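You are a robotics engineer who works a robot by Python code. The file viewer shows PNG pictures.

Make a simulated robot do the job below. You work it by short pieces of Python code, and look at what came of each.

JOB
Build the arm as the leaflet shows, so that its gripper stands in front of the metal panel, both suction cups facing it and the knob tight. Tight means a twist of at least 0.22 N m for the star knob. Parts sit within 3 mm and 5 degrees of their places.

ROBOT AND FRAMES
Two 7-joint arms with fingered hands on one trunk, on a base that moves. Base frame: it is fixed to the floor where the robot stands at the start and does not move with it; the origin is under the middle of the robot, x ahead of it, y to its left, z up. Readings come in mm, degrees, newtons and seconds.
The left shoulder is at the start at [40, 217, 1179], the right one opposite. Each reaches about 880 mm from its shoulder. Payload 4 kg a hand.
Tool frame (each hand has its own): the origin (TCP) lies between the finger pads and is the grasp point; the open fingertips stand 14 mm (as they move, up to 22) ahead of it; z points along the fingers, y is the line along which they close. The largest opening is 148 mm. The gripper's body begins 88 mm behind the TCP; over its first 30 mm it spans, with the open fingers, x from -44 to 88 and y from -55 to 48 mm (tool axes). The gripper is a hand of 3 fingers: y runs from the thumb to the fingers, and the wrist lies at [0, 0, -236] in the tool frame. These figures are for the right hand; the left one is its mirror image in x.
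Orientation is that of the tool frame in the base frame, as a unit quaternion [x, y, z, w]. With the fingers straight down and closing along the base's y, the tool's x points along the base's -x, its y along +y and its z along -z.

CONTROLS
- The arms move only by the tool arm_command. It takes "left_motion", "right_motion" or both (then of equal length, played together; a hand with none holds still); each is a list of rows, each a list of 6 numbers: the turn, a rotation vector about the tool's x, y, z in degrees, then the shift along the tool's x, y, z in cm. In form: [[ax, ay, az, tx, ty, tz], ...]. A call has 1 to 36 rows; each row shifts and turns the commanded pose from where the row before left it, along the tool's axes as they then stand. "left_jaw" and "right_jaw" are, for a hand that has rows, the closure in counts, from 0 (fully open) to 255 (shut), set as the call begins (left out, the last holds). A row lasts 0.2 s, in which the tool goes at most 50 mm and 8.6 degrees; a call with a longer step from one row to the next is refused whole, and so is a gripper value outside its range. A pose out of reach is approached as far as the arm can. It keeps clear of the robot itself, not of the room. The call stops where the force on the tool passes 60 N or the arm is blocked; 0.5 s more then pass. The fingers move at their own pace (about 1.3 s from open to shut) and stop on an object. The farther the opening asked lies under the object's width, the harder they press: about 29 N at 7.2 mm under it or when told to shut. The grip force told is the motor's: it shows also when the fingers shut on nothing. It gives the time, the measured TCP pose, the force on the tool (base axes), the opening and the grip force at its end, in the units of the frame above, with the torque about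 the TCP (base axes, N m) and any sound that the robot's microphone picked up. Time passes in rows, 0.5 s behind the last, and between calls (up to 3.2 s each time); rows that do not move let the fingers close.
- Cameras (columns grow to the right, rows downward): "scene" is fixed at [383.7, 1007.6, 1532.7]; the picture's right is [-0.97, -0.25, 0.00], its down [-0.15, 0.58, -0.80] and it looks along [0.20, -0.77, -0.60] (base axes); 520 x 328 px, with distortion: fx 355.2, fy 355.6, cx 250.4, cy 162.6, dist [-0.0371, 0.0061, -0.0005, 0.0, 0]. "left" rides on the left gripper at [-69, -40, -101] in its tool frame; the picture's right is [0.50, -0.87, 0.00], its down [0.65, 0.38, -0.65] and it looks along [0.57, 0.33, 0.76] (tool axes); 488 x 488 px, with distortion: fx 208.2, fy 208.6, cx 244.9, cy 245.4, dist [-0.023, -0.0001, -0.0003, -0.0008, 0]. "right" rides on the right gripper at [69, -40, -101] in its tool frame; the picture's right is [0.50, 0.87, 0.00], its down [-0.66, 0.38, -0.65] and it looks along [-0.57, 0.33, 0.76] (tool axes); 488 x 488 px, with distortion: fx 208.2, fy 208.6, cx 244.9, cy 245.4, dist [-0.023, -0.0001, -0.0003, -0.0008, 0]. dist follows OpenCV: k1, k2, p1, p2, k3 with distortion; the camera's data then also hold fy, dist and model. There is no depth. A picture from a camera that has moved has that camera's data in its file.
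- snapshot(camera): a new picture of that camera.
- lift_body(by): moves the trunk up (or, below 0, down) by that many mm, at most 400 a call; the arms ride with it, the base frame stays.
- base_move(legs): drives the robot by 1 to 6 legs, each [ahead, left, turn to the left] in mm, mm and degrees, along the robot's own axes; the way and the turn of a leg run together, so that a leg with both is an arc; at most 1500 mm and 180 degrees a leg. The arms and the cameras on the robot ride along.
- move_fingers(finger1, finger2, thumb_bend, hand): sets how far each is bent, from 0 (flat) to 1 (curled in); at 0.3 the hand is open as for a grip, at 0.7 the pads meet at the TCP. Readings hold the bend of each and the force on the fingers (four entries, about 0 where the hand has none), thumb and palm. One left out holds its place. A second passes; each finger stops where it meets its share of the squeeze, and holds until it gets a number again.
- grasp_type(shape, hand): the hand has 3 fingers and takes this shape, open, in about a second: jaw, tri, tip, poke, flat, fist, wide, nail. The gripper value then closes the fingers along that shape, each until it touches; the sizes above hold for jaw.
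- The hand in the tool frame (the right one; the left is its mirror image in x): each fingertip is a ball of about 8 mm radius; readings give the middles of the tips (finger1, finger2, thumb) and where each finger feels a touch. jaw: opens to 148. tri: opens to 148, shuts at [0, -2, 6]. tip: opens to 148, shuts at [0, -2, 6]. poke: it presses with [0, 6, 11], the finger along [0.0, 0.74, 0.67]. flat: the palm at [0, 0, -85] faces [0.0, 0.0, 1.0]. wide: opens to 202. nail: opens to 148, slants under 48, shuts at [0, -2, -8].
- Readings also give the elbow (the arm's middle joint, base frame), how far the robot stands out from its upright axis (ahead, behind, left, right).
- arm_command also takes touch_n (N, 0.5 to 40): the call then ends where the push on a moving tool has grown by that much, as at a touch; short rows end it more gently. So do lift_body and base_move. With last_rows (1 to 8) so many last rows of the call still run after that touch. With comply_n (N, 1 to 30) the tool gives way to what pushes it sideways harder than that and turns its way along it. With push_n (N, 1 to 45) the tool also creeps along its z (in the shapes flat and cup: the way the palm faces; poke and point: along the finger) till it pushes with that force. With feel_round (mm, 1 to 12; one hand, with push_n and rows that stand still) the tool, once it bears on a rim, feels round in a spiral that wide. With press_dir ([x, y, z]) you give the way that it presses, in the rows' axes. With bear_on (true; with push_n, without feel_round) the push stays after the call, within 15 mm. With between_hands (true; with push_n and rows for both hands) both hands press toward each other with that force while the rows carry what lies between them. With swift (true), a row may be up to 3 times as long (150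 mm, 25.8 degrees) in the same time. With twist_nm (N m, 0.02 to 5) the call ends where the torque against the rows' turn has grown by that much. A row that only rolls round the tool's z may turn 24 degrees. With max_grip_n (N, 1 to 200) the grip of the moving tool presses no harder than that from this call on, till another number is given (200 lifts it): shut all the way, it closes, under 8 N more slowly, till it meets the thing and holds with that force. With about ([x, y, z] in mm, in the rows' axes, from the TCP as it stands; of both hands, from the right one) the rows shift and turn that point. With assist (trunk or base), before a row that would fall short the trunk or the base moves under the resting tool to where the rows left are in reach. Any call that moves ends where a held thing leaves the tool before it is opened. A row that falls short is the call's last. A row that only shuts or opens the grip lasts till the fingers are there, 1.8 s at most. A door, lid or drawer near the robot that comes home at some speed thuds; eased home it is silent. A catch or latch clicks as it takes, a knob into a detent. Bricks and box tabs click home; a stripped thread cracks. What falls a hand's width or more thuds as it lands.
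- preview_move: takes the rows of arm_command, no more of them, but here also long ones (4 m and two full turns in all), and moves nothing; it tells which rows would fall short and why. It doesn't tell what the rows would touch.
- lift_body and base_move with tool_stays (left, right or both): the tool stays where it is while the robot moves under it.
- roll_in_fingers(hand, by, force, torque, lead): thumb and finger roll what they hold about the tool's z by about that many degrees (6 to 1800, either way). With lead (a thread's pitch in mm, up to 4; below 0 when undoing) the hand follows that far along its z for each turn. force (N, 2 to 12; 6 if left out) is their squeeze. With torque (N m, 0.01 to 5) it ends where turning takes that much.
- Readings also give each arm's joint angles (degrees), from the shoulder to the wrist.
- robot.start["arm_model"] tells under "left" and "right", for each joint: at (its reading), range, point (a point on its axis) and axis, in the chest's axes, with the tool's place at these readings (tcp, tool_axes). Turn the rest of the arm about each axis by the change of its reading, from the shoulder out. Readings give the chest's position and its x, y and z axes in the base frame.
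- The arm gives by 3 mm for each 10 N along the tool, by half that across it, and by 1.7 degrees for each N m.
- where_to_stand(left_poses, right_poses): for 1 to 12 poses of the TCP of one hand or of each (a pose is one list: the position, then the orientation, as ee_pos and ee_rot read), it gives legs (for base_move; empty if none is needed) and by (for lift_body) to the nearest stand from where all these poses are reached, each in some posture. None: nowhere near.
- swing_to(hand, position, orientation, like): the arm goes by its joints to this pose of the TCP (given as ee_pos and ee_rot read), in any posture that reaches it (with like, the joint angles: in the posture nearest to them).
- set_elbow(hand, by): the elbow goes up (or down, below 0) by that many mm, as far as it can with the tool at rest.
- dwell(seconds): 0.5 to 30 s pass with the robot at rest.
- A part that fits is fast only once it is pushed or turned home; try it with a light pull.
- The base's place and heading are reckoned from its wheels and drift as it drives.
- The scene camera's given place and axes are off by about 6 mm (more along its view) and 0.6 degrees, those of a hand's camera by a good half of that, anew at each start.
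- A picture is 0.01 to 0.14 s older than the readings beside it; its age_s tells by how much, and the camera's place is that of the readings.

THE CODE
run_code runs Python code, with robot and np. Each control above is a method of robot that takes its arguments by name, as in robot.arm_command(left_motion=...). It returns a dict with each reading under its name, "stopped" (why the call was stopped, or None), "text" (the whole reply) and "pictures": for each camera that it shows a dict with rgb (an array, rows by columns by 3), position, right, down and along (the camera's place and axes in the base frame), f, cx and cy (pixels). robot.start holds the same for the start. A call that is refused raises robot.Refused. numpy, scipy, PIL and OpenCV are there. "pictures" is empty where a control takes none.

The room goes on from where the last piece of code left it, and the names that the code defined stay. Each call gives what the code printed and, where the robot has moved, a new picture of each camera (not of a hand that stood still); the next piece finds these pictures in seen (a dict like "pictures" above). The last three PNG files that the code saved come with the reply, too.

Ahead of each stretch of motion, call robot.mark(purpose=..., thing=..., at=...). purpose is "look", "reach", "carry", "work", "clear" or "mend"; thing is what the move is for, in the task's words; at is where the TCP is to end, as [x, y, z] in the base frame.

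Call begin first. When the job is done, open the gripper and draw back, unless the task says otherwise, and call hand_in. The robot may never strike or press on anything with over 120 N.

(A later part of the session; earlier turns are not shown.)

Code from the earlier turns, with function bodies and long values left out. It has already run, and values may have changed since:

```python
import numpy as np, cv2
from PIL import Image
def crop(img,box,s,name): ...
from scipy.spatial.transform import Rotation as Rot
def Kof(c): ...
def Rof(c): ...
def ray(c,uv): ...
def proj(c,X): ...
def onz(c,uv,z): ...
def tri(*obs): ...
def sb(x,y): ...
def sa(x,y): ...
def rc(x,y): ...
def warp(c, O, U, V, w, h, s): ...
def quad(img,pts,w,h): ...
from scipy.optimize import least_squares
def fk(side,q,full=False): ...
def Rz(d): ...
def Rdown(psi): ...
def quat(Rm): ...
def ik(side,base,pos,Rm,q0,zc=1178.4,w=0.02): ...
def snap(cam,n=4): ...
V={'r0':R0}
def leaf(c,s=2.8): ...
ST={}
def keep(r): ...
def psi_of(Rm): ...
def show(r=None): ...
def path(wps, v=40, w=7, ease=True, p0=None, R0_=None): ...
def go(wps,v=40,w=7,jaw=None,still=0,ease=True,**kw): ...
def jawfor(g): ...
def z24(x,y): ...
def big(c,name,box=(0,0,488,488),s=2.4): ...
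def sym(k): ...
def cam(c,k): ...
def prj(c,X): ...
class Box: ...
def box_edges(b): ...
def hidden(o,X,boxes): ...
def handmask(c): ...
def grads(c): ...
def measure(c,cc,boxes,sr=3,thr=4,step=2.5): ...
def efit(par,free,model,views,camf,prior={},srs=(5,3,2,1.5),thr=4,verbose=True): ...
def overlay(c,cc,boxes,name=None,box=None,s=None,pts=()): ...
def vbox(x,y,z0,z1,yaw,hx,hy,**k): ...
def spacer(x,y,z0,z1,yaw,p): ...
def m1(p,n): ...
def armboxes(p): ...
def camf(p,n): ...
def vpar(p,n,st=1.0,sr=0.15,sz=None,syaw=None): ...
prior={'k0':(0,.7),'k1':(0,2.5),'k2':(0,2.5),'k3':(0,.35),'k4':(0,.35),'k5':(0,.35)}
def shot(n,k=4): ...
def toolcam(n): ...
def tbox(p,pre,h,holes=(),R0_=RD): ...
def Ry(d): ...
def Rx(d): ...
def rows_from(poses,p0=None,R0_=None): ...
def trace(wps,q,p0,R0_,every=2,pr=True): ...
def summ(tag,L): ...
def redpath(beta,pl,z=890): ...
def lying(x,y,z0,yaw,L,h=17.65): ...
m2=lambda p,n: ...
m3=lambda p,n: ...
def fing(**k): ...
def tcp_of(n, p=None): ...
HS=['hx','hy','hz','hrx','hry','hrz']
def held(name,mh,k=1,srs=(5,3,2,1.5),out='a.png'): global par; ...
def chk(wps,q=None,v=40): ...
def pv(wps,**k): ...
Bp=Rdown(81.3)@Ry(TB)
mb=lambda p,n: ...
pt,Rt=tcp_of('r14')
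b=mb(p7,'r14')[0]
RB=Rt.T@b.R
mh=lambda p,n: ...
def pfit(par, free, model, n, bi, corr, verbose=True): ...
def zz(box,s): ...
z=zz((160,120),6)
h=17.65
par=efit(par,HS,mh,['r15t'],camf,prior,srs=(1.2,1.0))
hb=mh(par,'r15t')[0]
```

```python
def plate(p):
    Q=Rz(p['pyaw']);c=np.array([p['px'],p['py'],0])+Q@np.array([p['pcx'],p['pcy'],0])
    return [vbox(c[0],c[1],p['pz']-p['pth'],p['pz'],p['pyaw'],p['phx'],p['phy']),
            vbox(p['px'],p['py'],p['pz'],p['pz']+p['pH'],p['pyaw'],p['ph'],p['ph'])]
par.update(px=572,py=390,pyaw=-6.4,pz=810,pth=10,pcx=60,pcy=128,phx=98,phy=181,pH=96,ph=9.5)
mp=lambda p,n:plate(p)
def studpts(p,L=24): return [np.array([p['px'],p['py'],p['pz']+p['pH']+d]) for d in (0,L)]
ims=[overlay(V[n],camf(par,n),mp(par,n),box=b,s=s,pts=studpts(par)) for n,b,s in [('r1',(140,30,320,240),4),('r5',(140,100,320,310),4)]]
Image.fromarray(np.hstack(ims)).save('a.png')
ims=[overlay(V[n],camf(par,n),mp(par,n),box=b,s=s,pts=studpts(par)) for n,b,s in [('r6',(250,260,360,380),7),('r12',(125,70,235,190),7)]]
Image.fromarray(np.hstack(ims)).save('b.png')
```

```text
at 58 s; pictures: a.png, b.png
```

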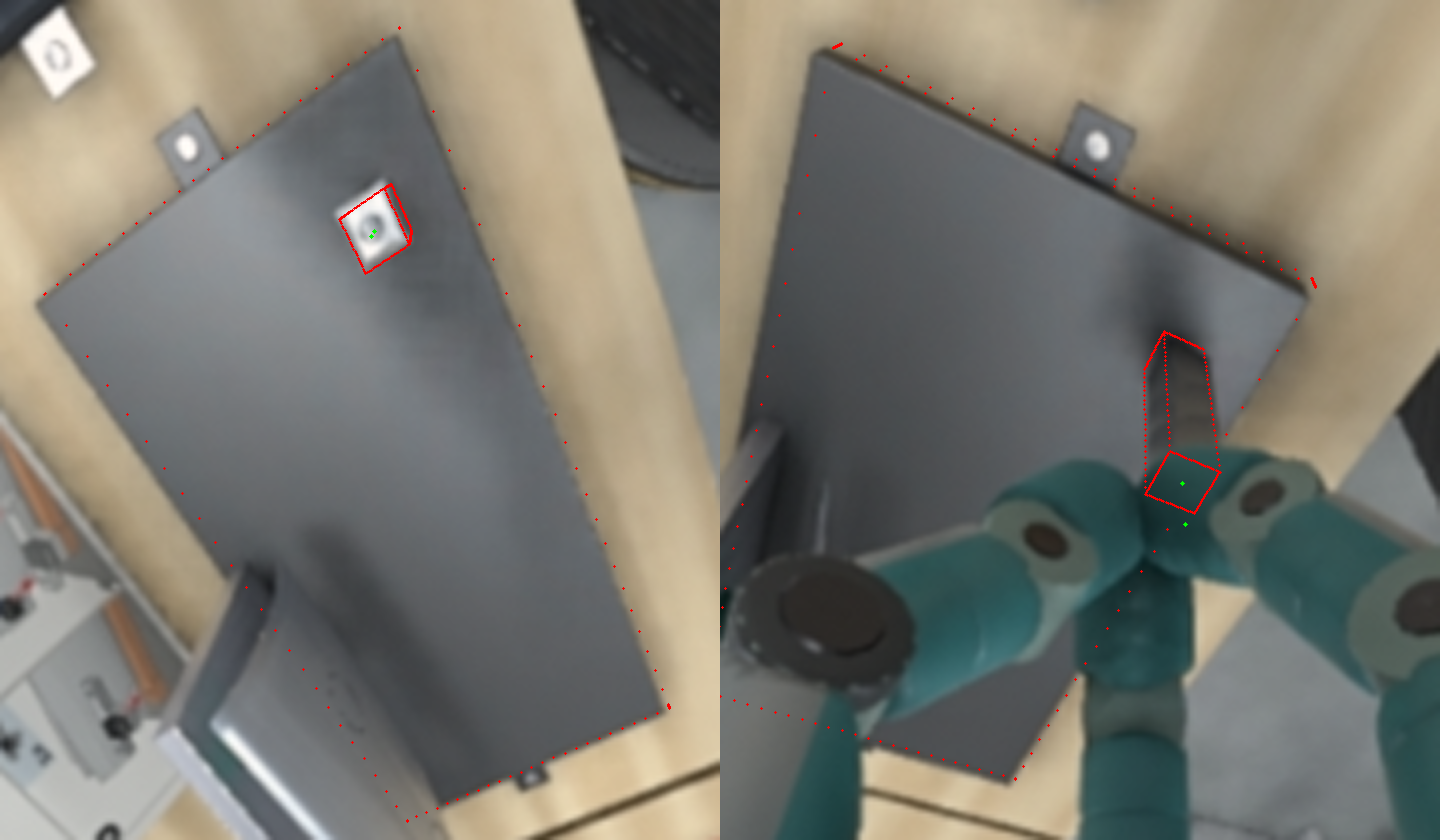

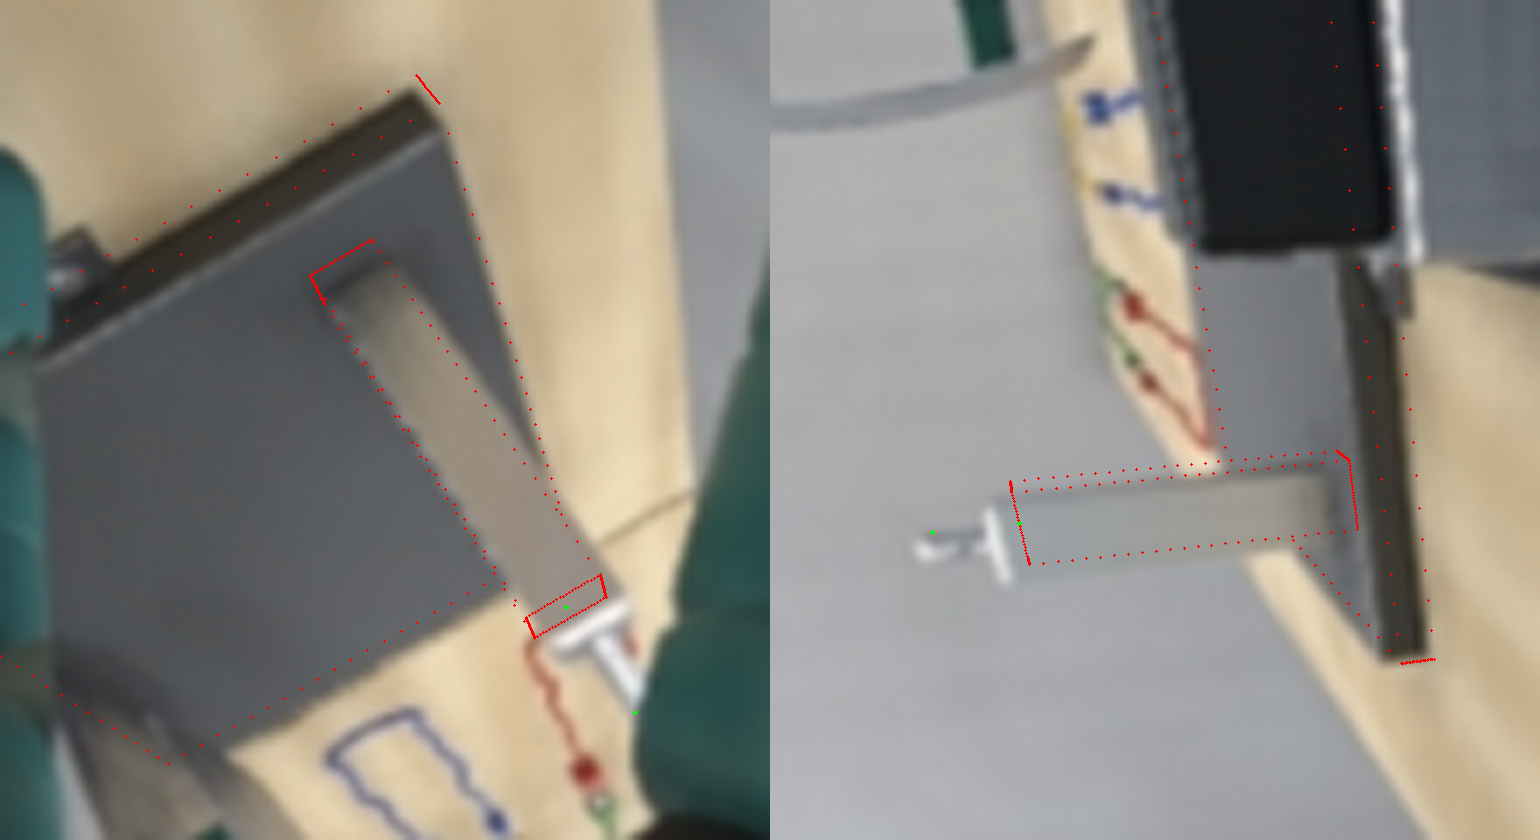

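```python
def place_pose(hb,local,X,Rw):
    # tool pose that puts the held box's local point at X with the box's axes along Rw
    Rt=Rw@hb.R.T;return np.array(X,float)-Rt@(hb.c+hb.R@np.array(local,float)),Rt
Rw=Rz(83.6)
pq,Rq=place_pose(hb,(0,0,-29.9),(571,390,950),Rw);print(pq,psi_of(Rq))
wps=[((485,215,925),Bp@Ry(-5)),((550,350,1005),Rdown(83)@Ry(0)),(pq,Rq)]
pv(path(wps,30,6.5));chk(wps)
go(wps,v=30,w=6.5,still=2);print(ST['r'].get('right_touch'),ST['r']['right_elbow'])
hb=held('r16',mh,k=4,srs=(1.5,1.2,1.0),out='b.png');print(hb.c,hb.R)
big(V['r16'],'a.png',(140,20,380,300),4)
```

```text
[555.02 382.1  997.92] 82.3574762831256
every row is in reach
 end [  56.   65.  -89.  141. -161.   50.  111.    0.  558.  -58. 1210.] min|j6| 50.0 maxj4 141.0 j5 -161.0 maxj2 65.0 err 0.0 step 9.0
t 63.8 stop None p [556.0, 380.7, 1000.9] psi 82.41 z [ 8.52 40.76] F [0.5, -0.3, -1.3] T [0.01, 0.04, 0.01] gap 34.4 gf 14.6 [7.6, 7.4, 0.0, 0.0, 14.9, 0.0] q [57.8, 65.6, -89.7, 142.2, -162.4, 50.1, 112.3] tips [[15.1, 9.0, 5.8], [-15.2, 9.5, 5.7], [-0.2, -36.9, 12.4]]
["right joints allow a turn about the tool's z of: [130.0, -280.0]"]
[[14.2, 4.0, 7.0], [-15.3, 4.2, 7.8], [0.9, -31.8, 12.2]] [558.8, -59.2, 1215.1]
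hx=6.47(0.09)  hy=-12.79(0.05)  hz=20.43(0.14)  hrx=-4.42(0.15)  hry=1.15(0.19)  hrz=-0.19(0.14)
{'r16t': (99, 0.18)}
[  6.47 -12.79  20.43] [[-0.68 -0.   -0.73]
 [ 0.05  1.   -0.06]
 [ 0.73 -0.08 -0.68]]
at 64 s; pictures: scene, right, b.png, a.png
```

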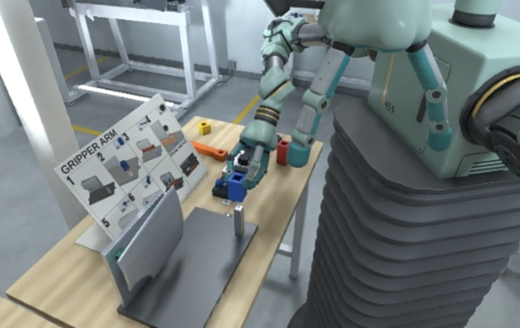

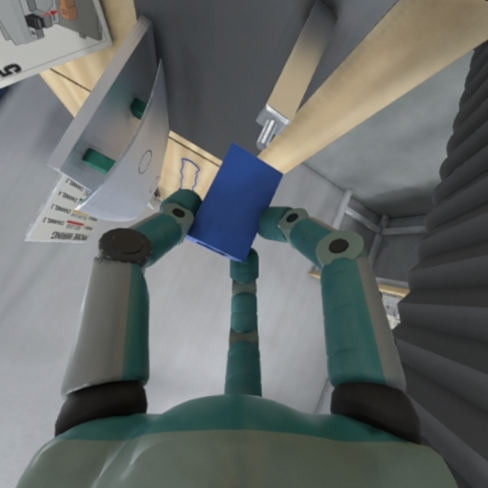

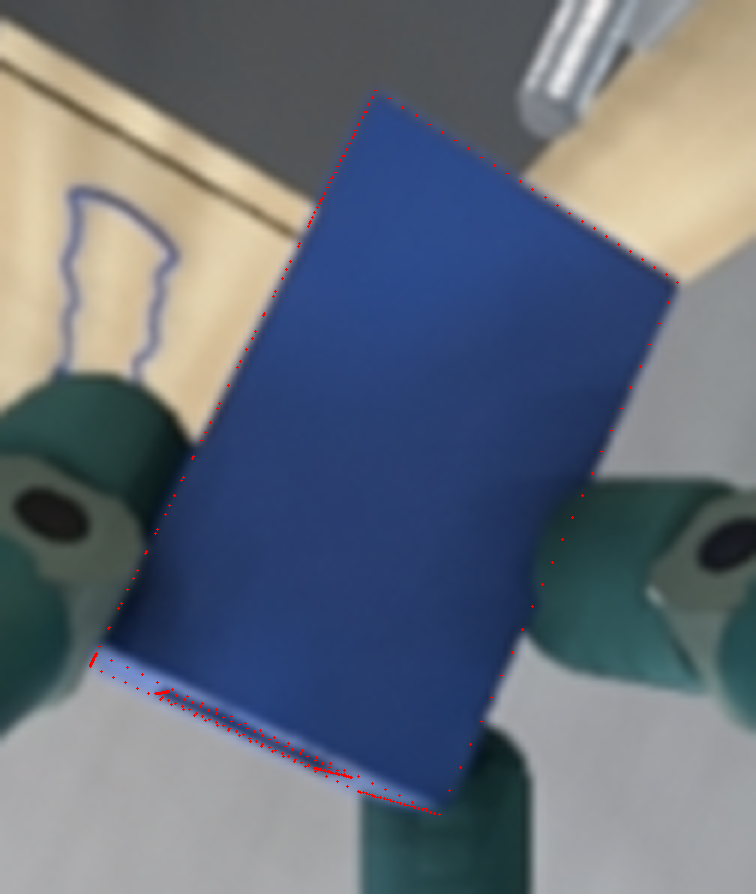

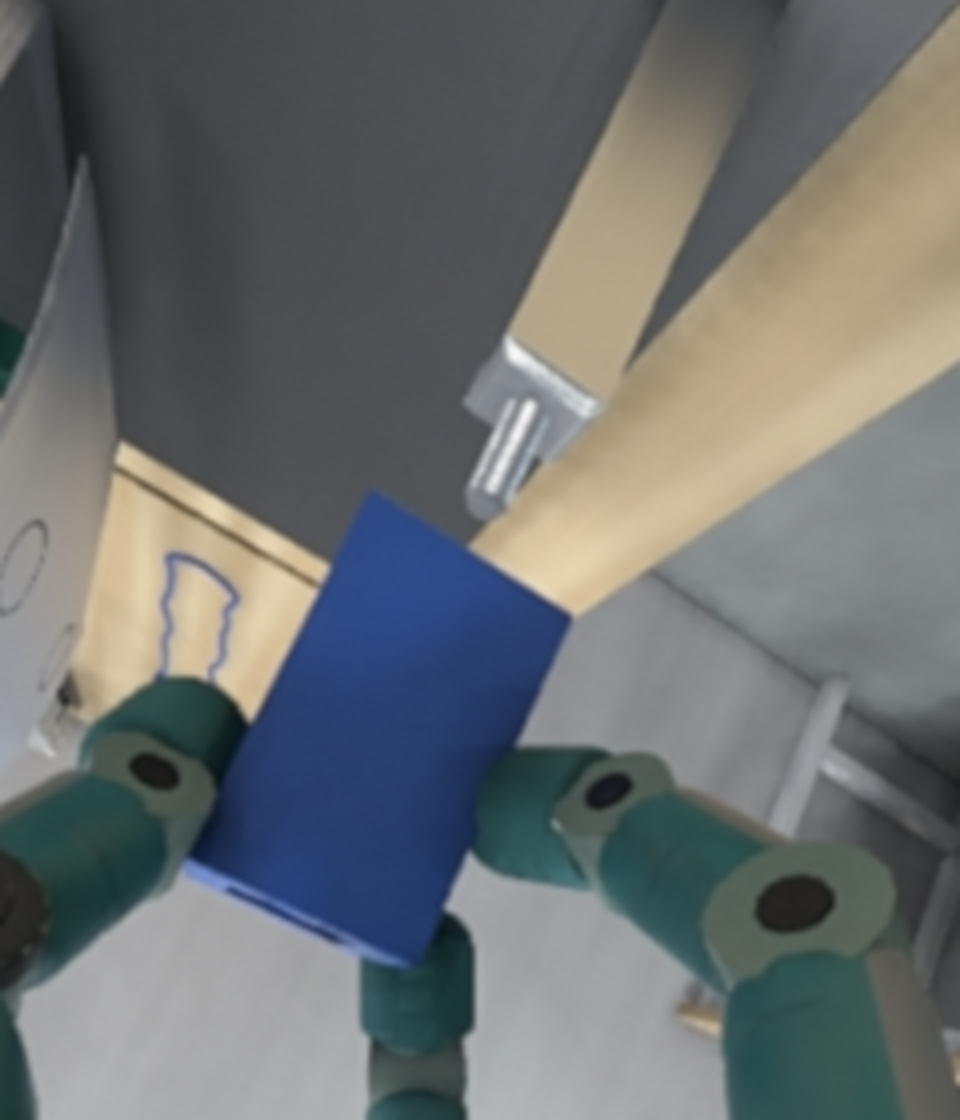

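```python
def plate(p):
    Q=Rz(p['pyaw']);o=np.array([p['px'],p['py'],0]);c=o+Q@np.array([p['pcx'],p['pcy'],0]);g=o+Q@np.array([128,205,0])
    return [vbox(c[0],c[1],p['pz']-p['pth'],p['pz'],p['pyaw'],p['phx'],p['phy']),
            vbox(p['px'],p['py'],p['pz'],p['pz']+p['pH'],p['pyaw'],p['ph'],p['ph']),
            vbox(g[0],g[1],p['pz'],p['pz']+190,p['pyaw'],34,112,ghost=True)]
par.update(px=571,py=389,pz=813.5,pth=12,pcx=63,pcy=130,phx=100,phy=180,pH=96,ph=9.5)
def mp(p,n):
    B=plate(p)
    if n=='r16':
        pt,Rt=tcp_of(n);B.append(Box(pt+Rt@hb.c,Rt@hb.R,hb.h+2,ghost=True))
    return B
VP=sum([vpar(par,n,1.5,.15) for n in ['r1','r5','r6']],[])+vpar(par,'r16',.01,.15)
par=efit(par,['px','py','pyaw','pz','pth','pcx','pcy','phx','phy','pH','ph']+VP,mp,['r1','r5','r6','r16'],camf,prior,srs=(5,4,3,2,1.5))
overlay(V['r16'],camf(par,'r16'),mp(par,'r16'),'a.png',box=(220,0,380,170),s=6,pts=studpts(par))
ims=[overlay(V[n],camf(par,n),mp(par,n),box=b,s=s,pts=studpts(par)) for n,b,s in [('r1',(140,30,320,240),4),('r6',(250,260,360,380),7)]]
Image.fromarray(np.hstack(ims)).save('b.png')
```

```text
px=571.72(0.31)  py=390.65(0.85)  pyaw=-6.54(0.08)  pz=815.25(1.38)  pth=13.38(0.35)  pcx=65.43(0.32)  pcy=131.13(0.94)  phx=100.19(0.46)  phy=181.14(0.92)  pH=97.97(0.66)  ph=10.02(0.08)  r1_0=0.40(0.90)  r1_1=0.30(0.85)  r1_2=0.04(0.90)  r1_3=0.33(0.16)  r1_4=-0.12(0.11)  r1_5=0.04(0.09)  r5_0=1.30(0.72)  r5_1=0.11(0.61)  r5_2=1.72(1.02)  r5_3=0.01(0.09)  r5_4=-0.00(0.09)  r5_5=-0.01(0.08)  r6_0=1.27(0.84)  r6_1=0.89(1.16)  r6_2=4.40(0.93)  r6_3=-0.53(0.09)  r6_4=0.04(0.08)  r6_5=-0.10(0.12)  r16_0=-0.00(0.01)  r16_1=-0.00(0.01)  r16_2=-0.00(0.01)  r16_3=0.04(0.08)  r16_4=-0.17(0.10)  r16_5=0.03(0.09)
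{'r1': (66, 0.19), 'r5': (75, 0.14), 'r6': (104, 0.19), 'r16': (94, 0.29)}
at 64 s; pictures: a.png, b.png
```

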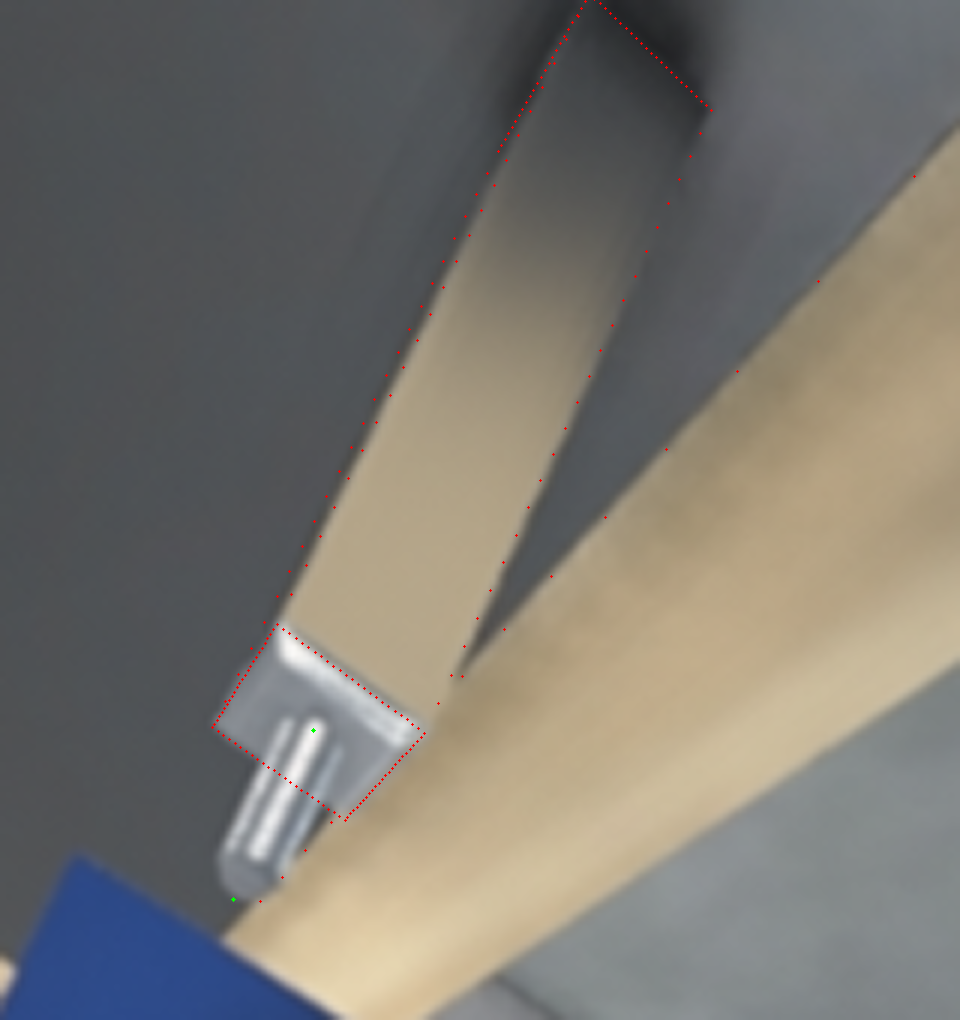

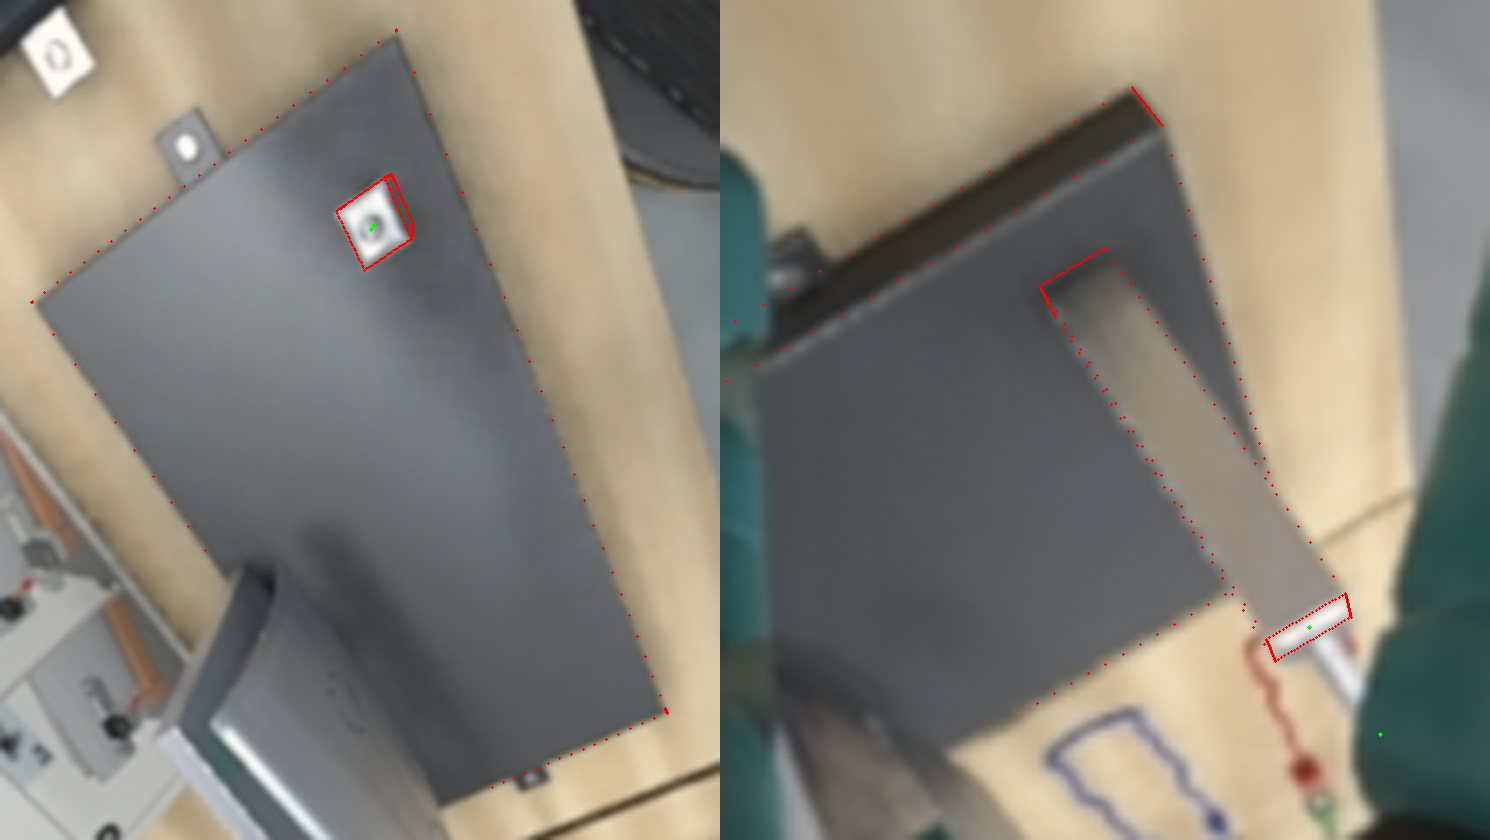

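```python
def relmove(n,hb,local,X,Rw,pr=True):
    # the move (in readings) that takes the held box from where picture n shows it to the wanted place
    pt,Rt=tcp_of(n);pq,Rq=place_pose(hb,local,X,Rw)
    now=pt+Rt@(hb.c+hb.R@np.array(local,float));dR=Rq@Rt.T
    if pr: print('now',now,'want',np.array(X,float),'turn',np.degrees(Rot.from_matrix(dR).as_rotvec()))
    return ST['p']+(pq-pt),dR@ST['R']
Rw=Rz(83.5)
pq,Rq=relmove('r16',hb,(0,0,-29.9),(571.7,390.6,921),Rw)
go([(np.r_[pq[:2],ST['p'][2]-12],Rq),(pq,Rq)],v=8,touch_n=3,still=1)
hb=held('r17',mh,k=4,srs=(1.5,1.2,1.0),out='b.png')
def mp(p,n):
    B=plate(p)
    if n in HB:
        pt,Rt=tcp_of(n);B+=[Box(pt+Rt@b.c,Rt@b.R,b.h+2,ghost=True) for b in HB[n]]
    return B
HB={'r17':[hb]}
p7=efit(par,['px','py'],mp,['r17'],camf,prior,srs=(3,2,1.5))
overlay(V['r17'],camf(p7,'r17'),mp(p7,'r17'),'a.png',box=(200,10,370,200),s=5,pts=studpts(p7,21))
relmove('r17',hb,(0,0,-29.9),(p7['px'],p7['py'],915),Rw)
crop(snap('scene',4)['rgb'],(205,160,275,245),12,'c.png')
```

```text
now [571.79 389.46 953.27] want [571.7 390.6 921. ] turn [ 0.44 -0.13 -0.52]
t 65.7 stop None p [554.7, 381.4, 968.1] psi 81.77 z [ 8.98 40.99] F [-0.9, -0.4, -0.6] T [0.0, 0.02, 0.03] gap 34.4 gf 15.5 [7.6, 7.4, 0.0, 0.0, 15.0, 0.0] q [42.6, 63.8, -78.4, 138.6, -164.5, 49.4, 107.2] tips [[15.1, 9.0, 5.8], [-15.2, 9.5, 5.7], [-0.2, -36.9, 12.4]]
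["right joints allow a turn about the tool's z of: [140.0, -280.0]"]
hx=6.41(0.10)  hy=-12.80(0.05)  hz=20.52(0.15)  hrx=-4.38(0.15)  hry=1.14(0.19)  hrz=-0.18(0.14)
{'r17t': (98, 0.18)}
px=571.44(0.06)  py=389.72(0.11)
{'r17': (78, 0.52)}
now [571.04 389.81 920.5 ] want [571.44 389.72 915.  ] turn [-0.11  0.07 -0.01]
at 66 s; pictures: scene, right, b.png, a.png, c.png
```

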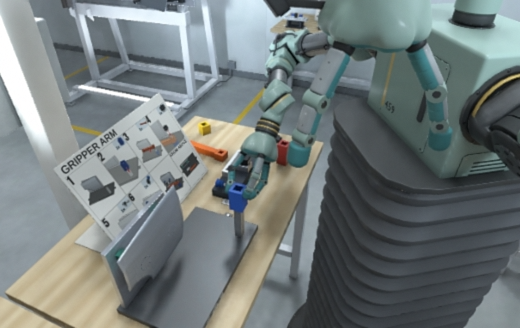

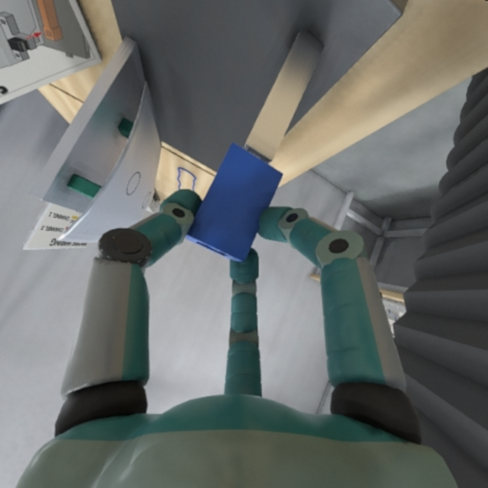

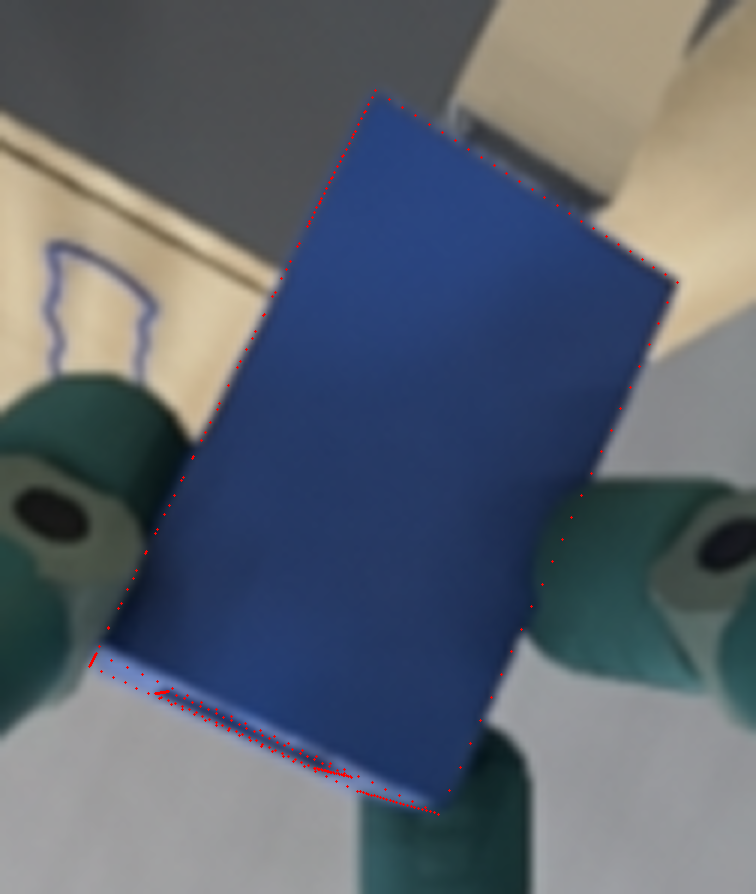

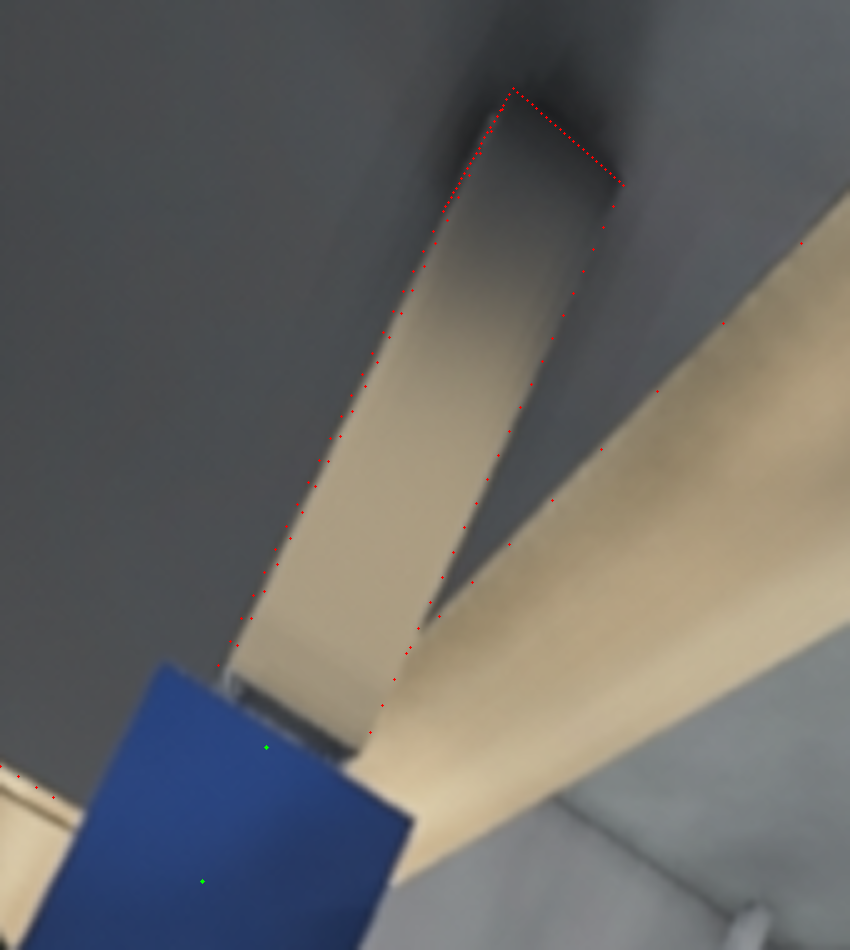

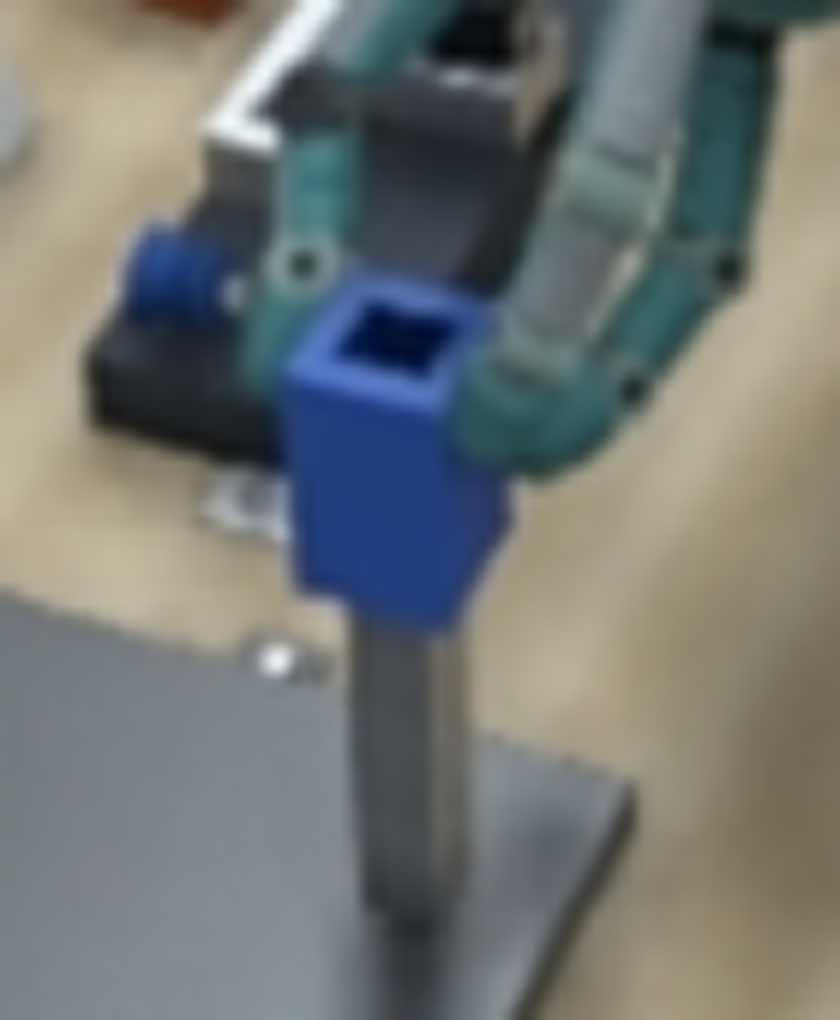

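```python
robot.mark(purpose='work',thing='blue spacer: slide it down the post',at=[555,381,862])
go([(ST['p']+[0.4,0,-22],ST['R'])],v=2.5,touch_n=4,ease=False);print(ST['r'].get('right_touch'),ST['r']['right_elbow'])
```

```text
t 68.1 stop None p [556.6, 379.7, 945.1] psi 81.60 z [ 9.26 41.  ] F [2.3, -1.6, 0.1] T [-0.02, 0.0, -0.14] gap 34.5 gf 9.4 [4.4, 3.8, 0.0, 0.1, 9.9, 0.0] q [34.9, 62.2, -72.7, 135.4, -164.5, 48.1, 103.3] tips [[16.2, 13.5, 5.8], [-13.8, 14.6, 5.3], [0.4, -34.4, 12.7]]
["right joints allow a turn about the tool's z of: [140.0, -270.0]"]
[[16.0, 6.7, 5.4], [-14.5, 7.7, 7.9], [0.5, -29.6, 11.8]] [524.3, -64.2, 1152.0]
at 68 s; pictures: scene, right
```

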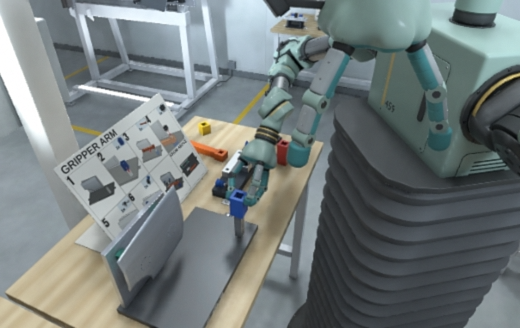

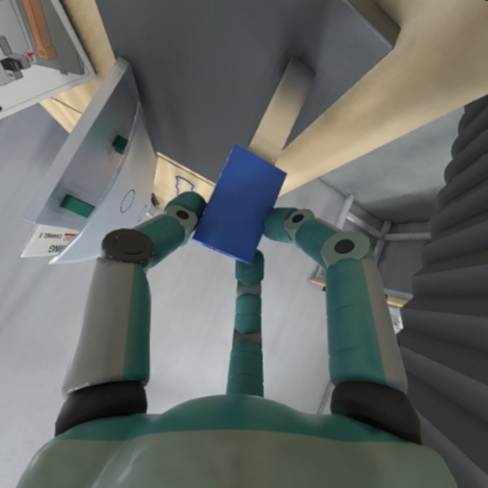

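```python
par.update(hy=-10,hrx=-3)
hb=held('r18',mh,k=2,srs=(4,2,1.2),out='b.png');pt,Rt=tcp_of('r18');print('axis',Rt@hb.R[:,2],'bottom',pt+Rt@(hb.c-29.9*hb.R[:,2]))
keep(robot.lift_body(by=-88,touch_n=6));show();print(ST['r'].get('right_touch'))
hb=held('r19',mh,k=2,srs=(4,2,1.2),out='b.png');pt,Rt=tcp_of('r19');print('axis',Rt@hb.R[:,2],'bottom',pt+Rt@(hb.c-29.9*hb.R[:,2]))
```

```text
hx=7.60(0.08)  hy=-9.72(0.07)  hz=19.50(0.14)  hrx=-4.54(0.19)  hry=3.25(0.20)  hrz=-2.65(0.18)
{'r18t': (91, 0.16)}
axis [-0.03  0.04  1.  ] bottom [568.81 387.14 898.11]
t 73.6 stop the force on the tool changed by as much as was asked; the commanded pose is now the measured one p [554.9, 381.5, 865.5] psi 81.50 z [ 9.3  41.01] F [-0.2, 0.8, 0.1] T [0.06, 0.13, 0.0] gap 34.7 gf 14.4 [7.5, 7.6, 0.0, 0.0, 14.4, 0.0] q [33.7, 62.1, -71.5, 135.4, -164.4, 47.9, 102.9] tips [[17.9, 10.1, 6.0], [-13.4, 11.0, 6.6], [0.7, -36.3, 12.1]]
['stopped: the force on the tool changed by as much as was asked; the commanded pose is now the measured one']
[[16.8, 4.7, 8.1], [-14.7, 5.2, 7.7], [0.8, -31.2, 12.3]]
hx=7.79(0.09)  hy=-12.09(0.06)  hz=19.80(0.14)  hrx=-4.40(0.17)  hry=3.71(0.18)  hrz=-0.77(0.15)
{'r19t': (96, 0.16)}
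axis [-0.    0.04  1.  ] bottom [569.83 385.66 817.71]
at 74 s; pictures: scene, right, left, b.png
```

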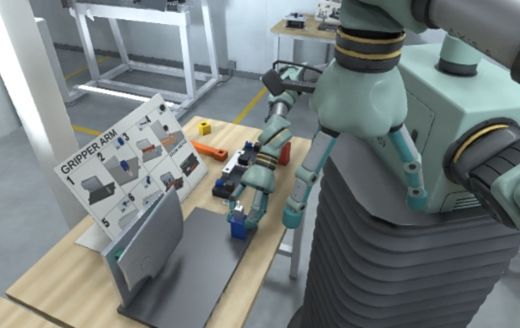

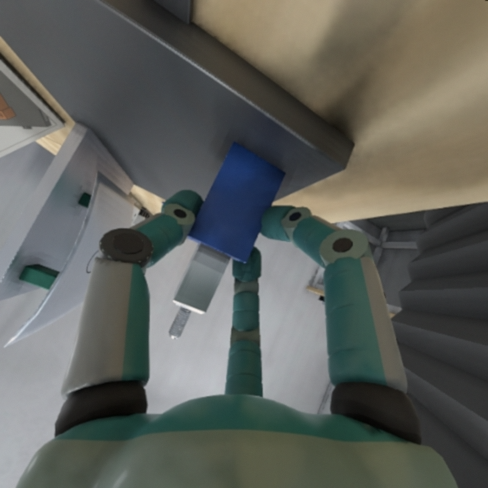

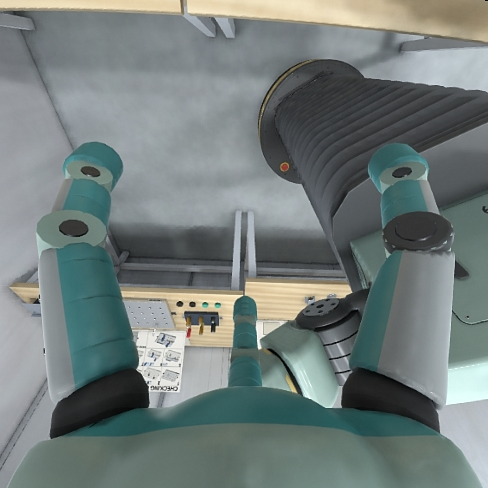

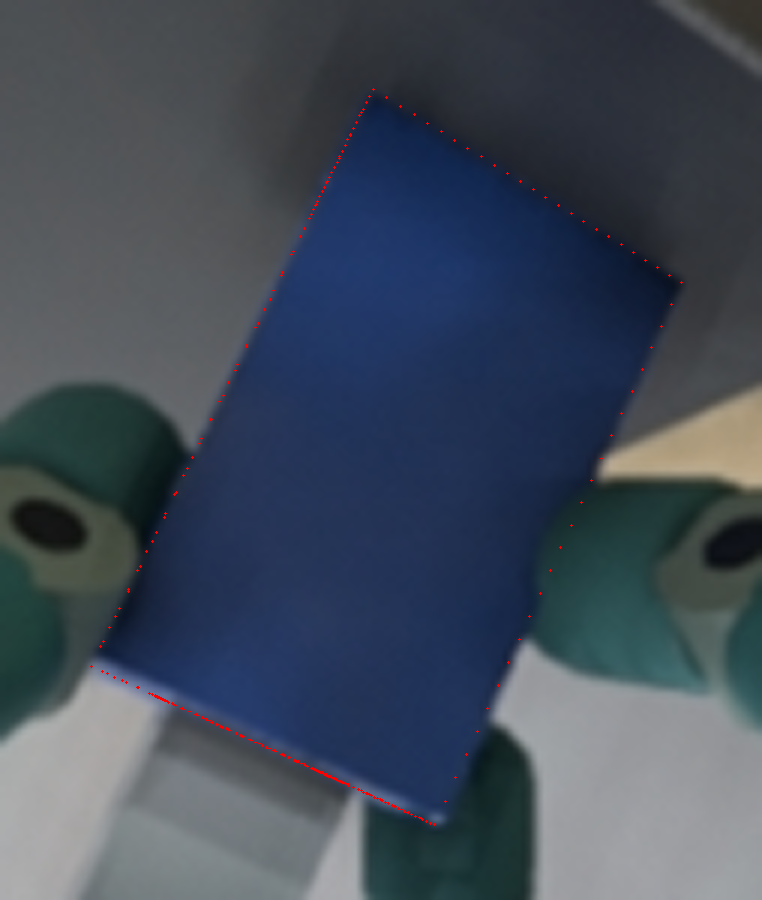

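```python
robot.mark(purpose='clear',thing='blue spacer',at=[545,320,950])
fing(finger1=0.58,finger2=0.58,thumb_bend=0.42)
shot('r20')
def mps(p,n):
    B=plate(p);B.append(vbox(p['px'],p['py'],p['pz']+p['gap'],p['pz']+p['gap']+p['sH'],p['pyaw'],p['sh'],p['sh'],holes=[(0,0,10)]));return B
par.update(gap=0,sH=60,sh=17.7)
p7=efit(par,['px','py','pz','pH','gap']+vpar(par,'r20',.01,.2),mps,['r20'],camf,prior,srs=(6,4,3,2,1.5))
overlay(V['r20'],camf(p7,'r20'),mps(p7,'r20'),'a.png',box=(140,90,380,350),s=4,pts=studpts(p7,21))
```

```text
t 75.0 stop None p [556.9, 380.6, 864.3] psi 81.60 z [ 9.34 40.94] F [0.1, 0.1, 0.2] T [0.01, 0.02, 0.01] gap 66.7 gf 0.1 [0.0, 0.0, 0.0, 0.1, 0.1, 0.1] q [33.9, 62.1, -71.6, 135.2, -164.3, 48.0, 102.7] tips [[27.7, 15.9, 5.5], [-27.7, 16.1, 6.1], [-0.4, -59.7, 6.3]]
  bend [0.57, 0.57, 0.43] touch None
px=571.72(0.27)  py=389.58(0.16)  pz=815.80(0.18)  pH=96.82(0.17)  gap=0.69(0.12)  r20_0=-0.00(0.01)  r20_1=0.00(0.01)  r20_2=-0.00(0.01)  r20_3=0.19(0.06)  r20_4=0.23(0.06)  r20_5=-0.15(0.11)
{'r20': (151, 0.26)}
at 75 s; pictures: scene, right, a.png
```

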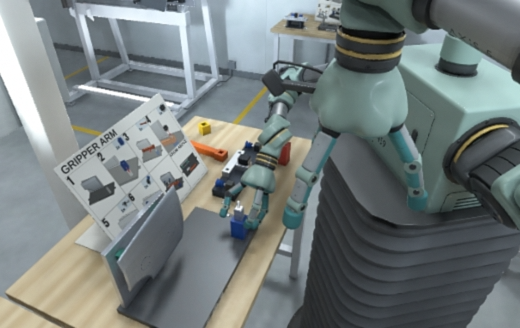

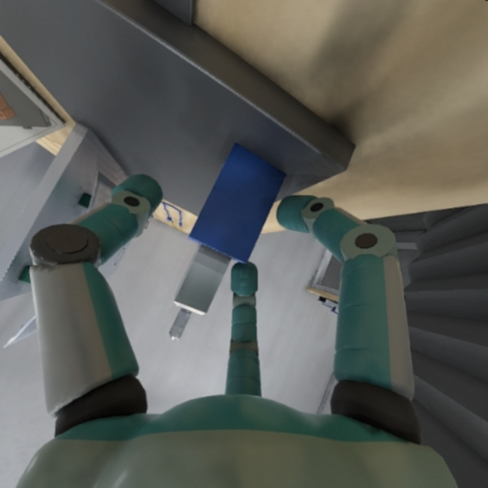

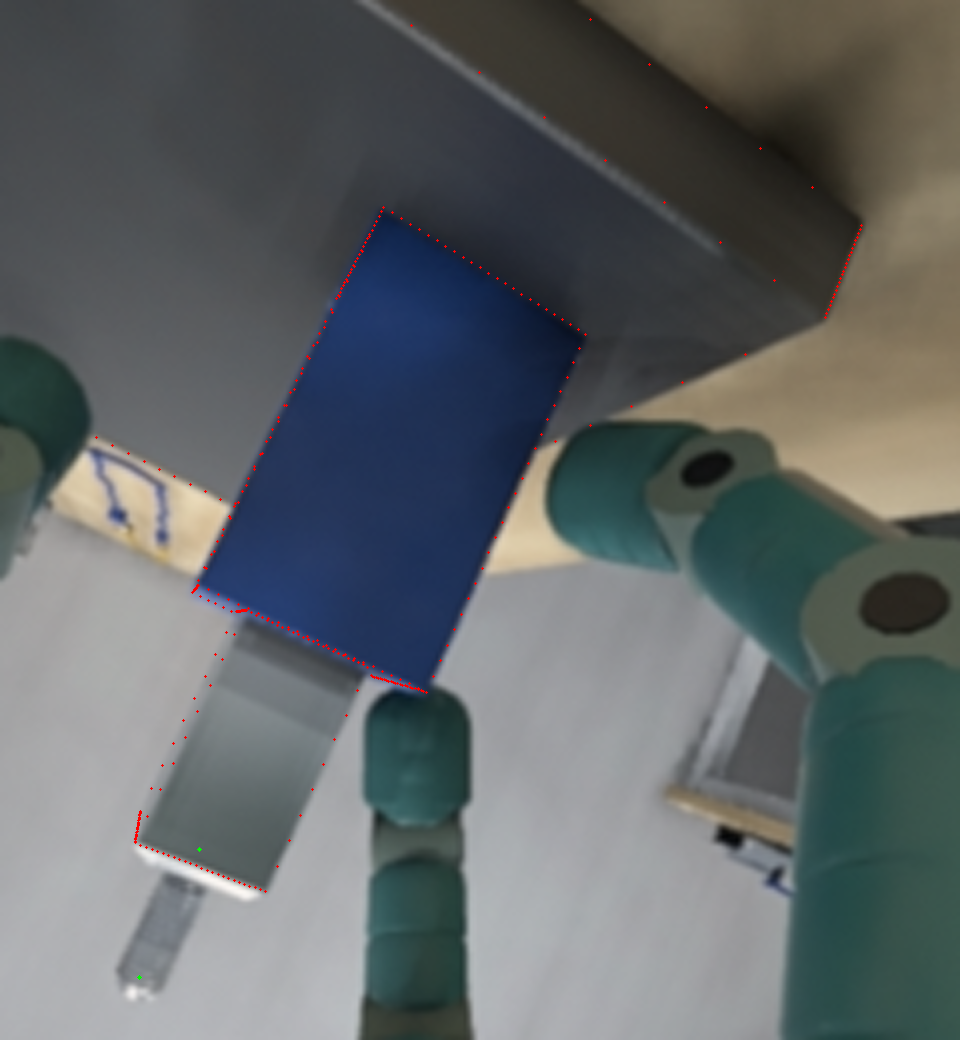

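```python
ZC=ST['r']['chest position'][2];print(ZC)
G1=Rz(-120)
Gr=Rdown(-8)   # lone finger at azimuth 262
wps=[((553,335,905),ST['R']),((610,220,965),Rdown(95)@Ry(-15)),((545,60,950),Gr@G1),((526,40,920),Gr@G1)]
chk(wps);pv(path(wps))
more=wps+[((526,38,872),Gr@G1),((535,60,885),Rdown(-50)@G1),((545,138,880),Rdown(-122.5)@G1)]
chk(more);pv(more)
```

```text
1227.7
 end [  59.  104.  -84.  141. -129.   82.   21.    0.  396. -184. 1260.] min|j6| 45.0 maxj4 142.0 j5 -162.0 maxj2 104.0 err 0.0 step 14.0
every row is in reach
 end [  62.   82.  -89.  140. -140.   92.  152.    0.  503. -128. 1191.] min|j6| 45.0 maxj4 142.0 j5 -162.0 maxj2 104.0 err 0.0 step 14.0
every row is in reach
at 75 s; pictures: scene
```

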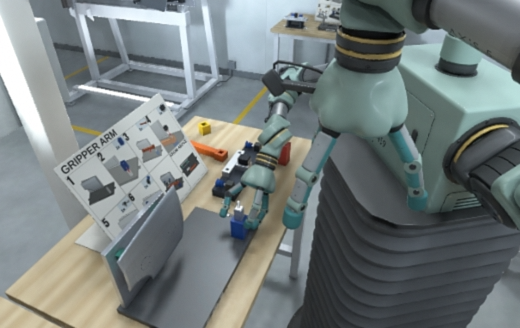

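```python
robot.mark(purpose='mend',thing='red spacer: back to its own place',at=[526,38,872])
go(wps,v=35,still=1)
fing(finger1=0.43,finger2=0.66,thumb_bend=0.66)
shot('r21');big(V['r21'],'a.png')
par.update(rx=523,ry=19,ryaw=83,zt6=800)
m3=lambda p,n:[vbox(p['rx'],p['ry'],p['zt6'],p['zt6']+79.8,p['ryaw'],17.65,17.65,holes=[(0,0,10)])]
overlay(V['r21'],camf(par,'r21'),m3(par,'r21'),'b.png')
```

```text
t 78.4 stop None p [527.3, 37.2, 919.9] psi 112.17 z [ 0. -0.] F [0.3, -0.2, -1.1] T [-0.02, -0.01, -0.01] gap 66.3 gf 0.0 [0.1, 0.0, 0.0, 0.1, 0.0, 0.0] q [61.4, 104.6, -86.7, 141.8, -129.2, 82.1, 20.2] tips [[27.7, 15.9, 5.5], [-27.7, 16.1, 6.1], [-0.4, -59.7, 6.3]]
["right joints allow a turn about the tool's z of: [160.0, -200.0]"]
t 79.4 stop None p [527.1, 37.2, 920.0] psi 112.17 z [ 0. -0.] F [0.1, -0.1, 0.8] T [0.01, 0.04, 0.0] gap 52.3 gf 0.0 [0.0, 0.0, 0.0, 0.0, 0.0, 0.1] q [61.4, 104.6, -86.7, 141.7, -129.1, 82.2, 20.2] tips [[50.4, 27.5, 6.2], [-13.8, 8.0, 6.4], [-0.2, -15.7, 5.9]]
  bend [0.43, 0.66, 0.65] touch None
at 79 s; pictures: scene, right, a.png, b.png
```

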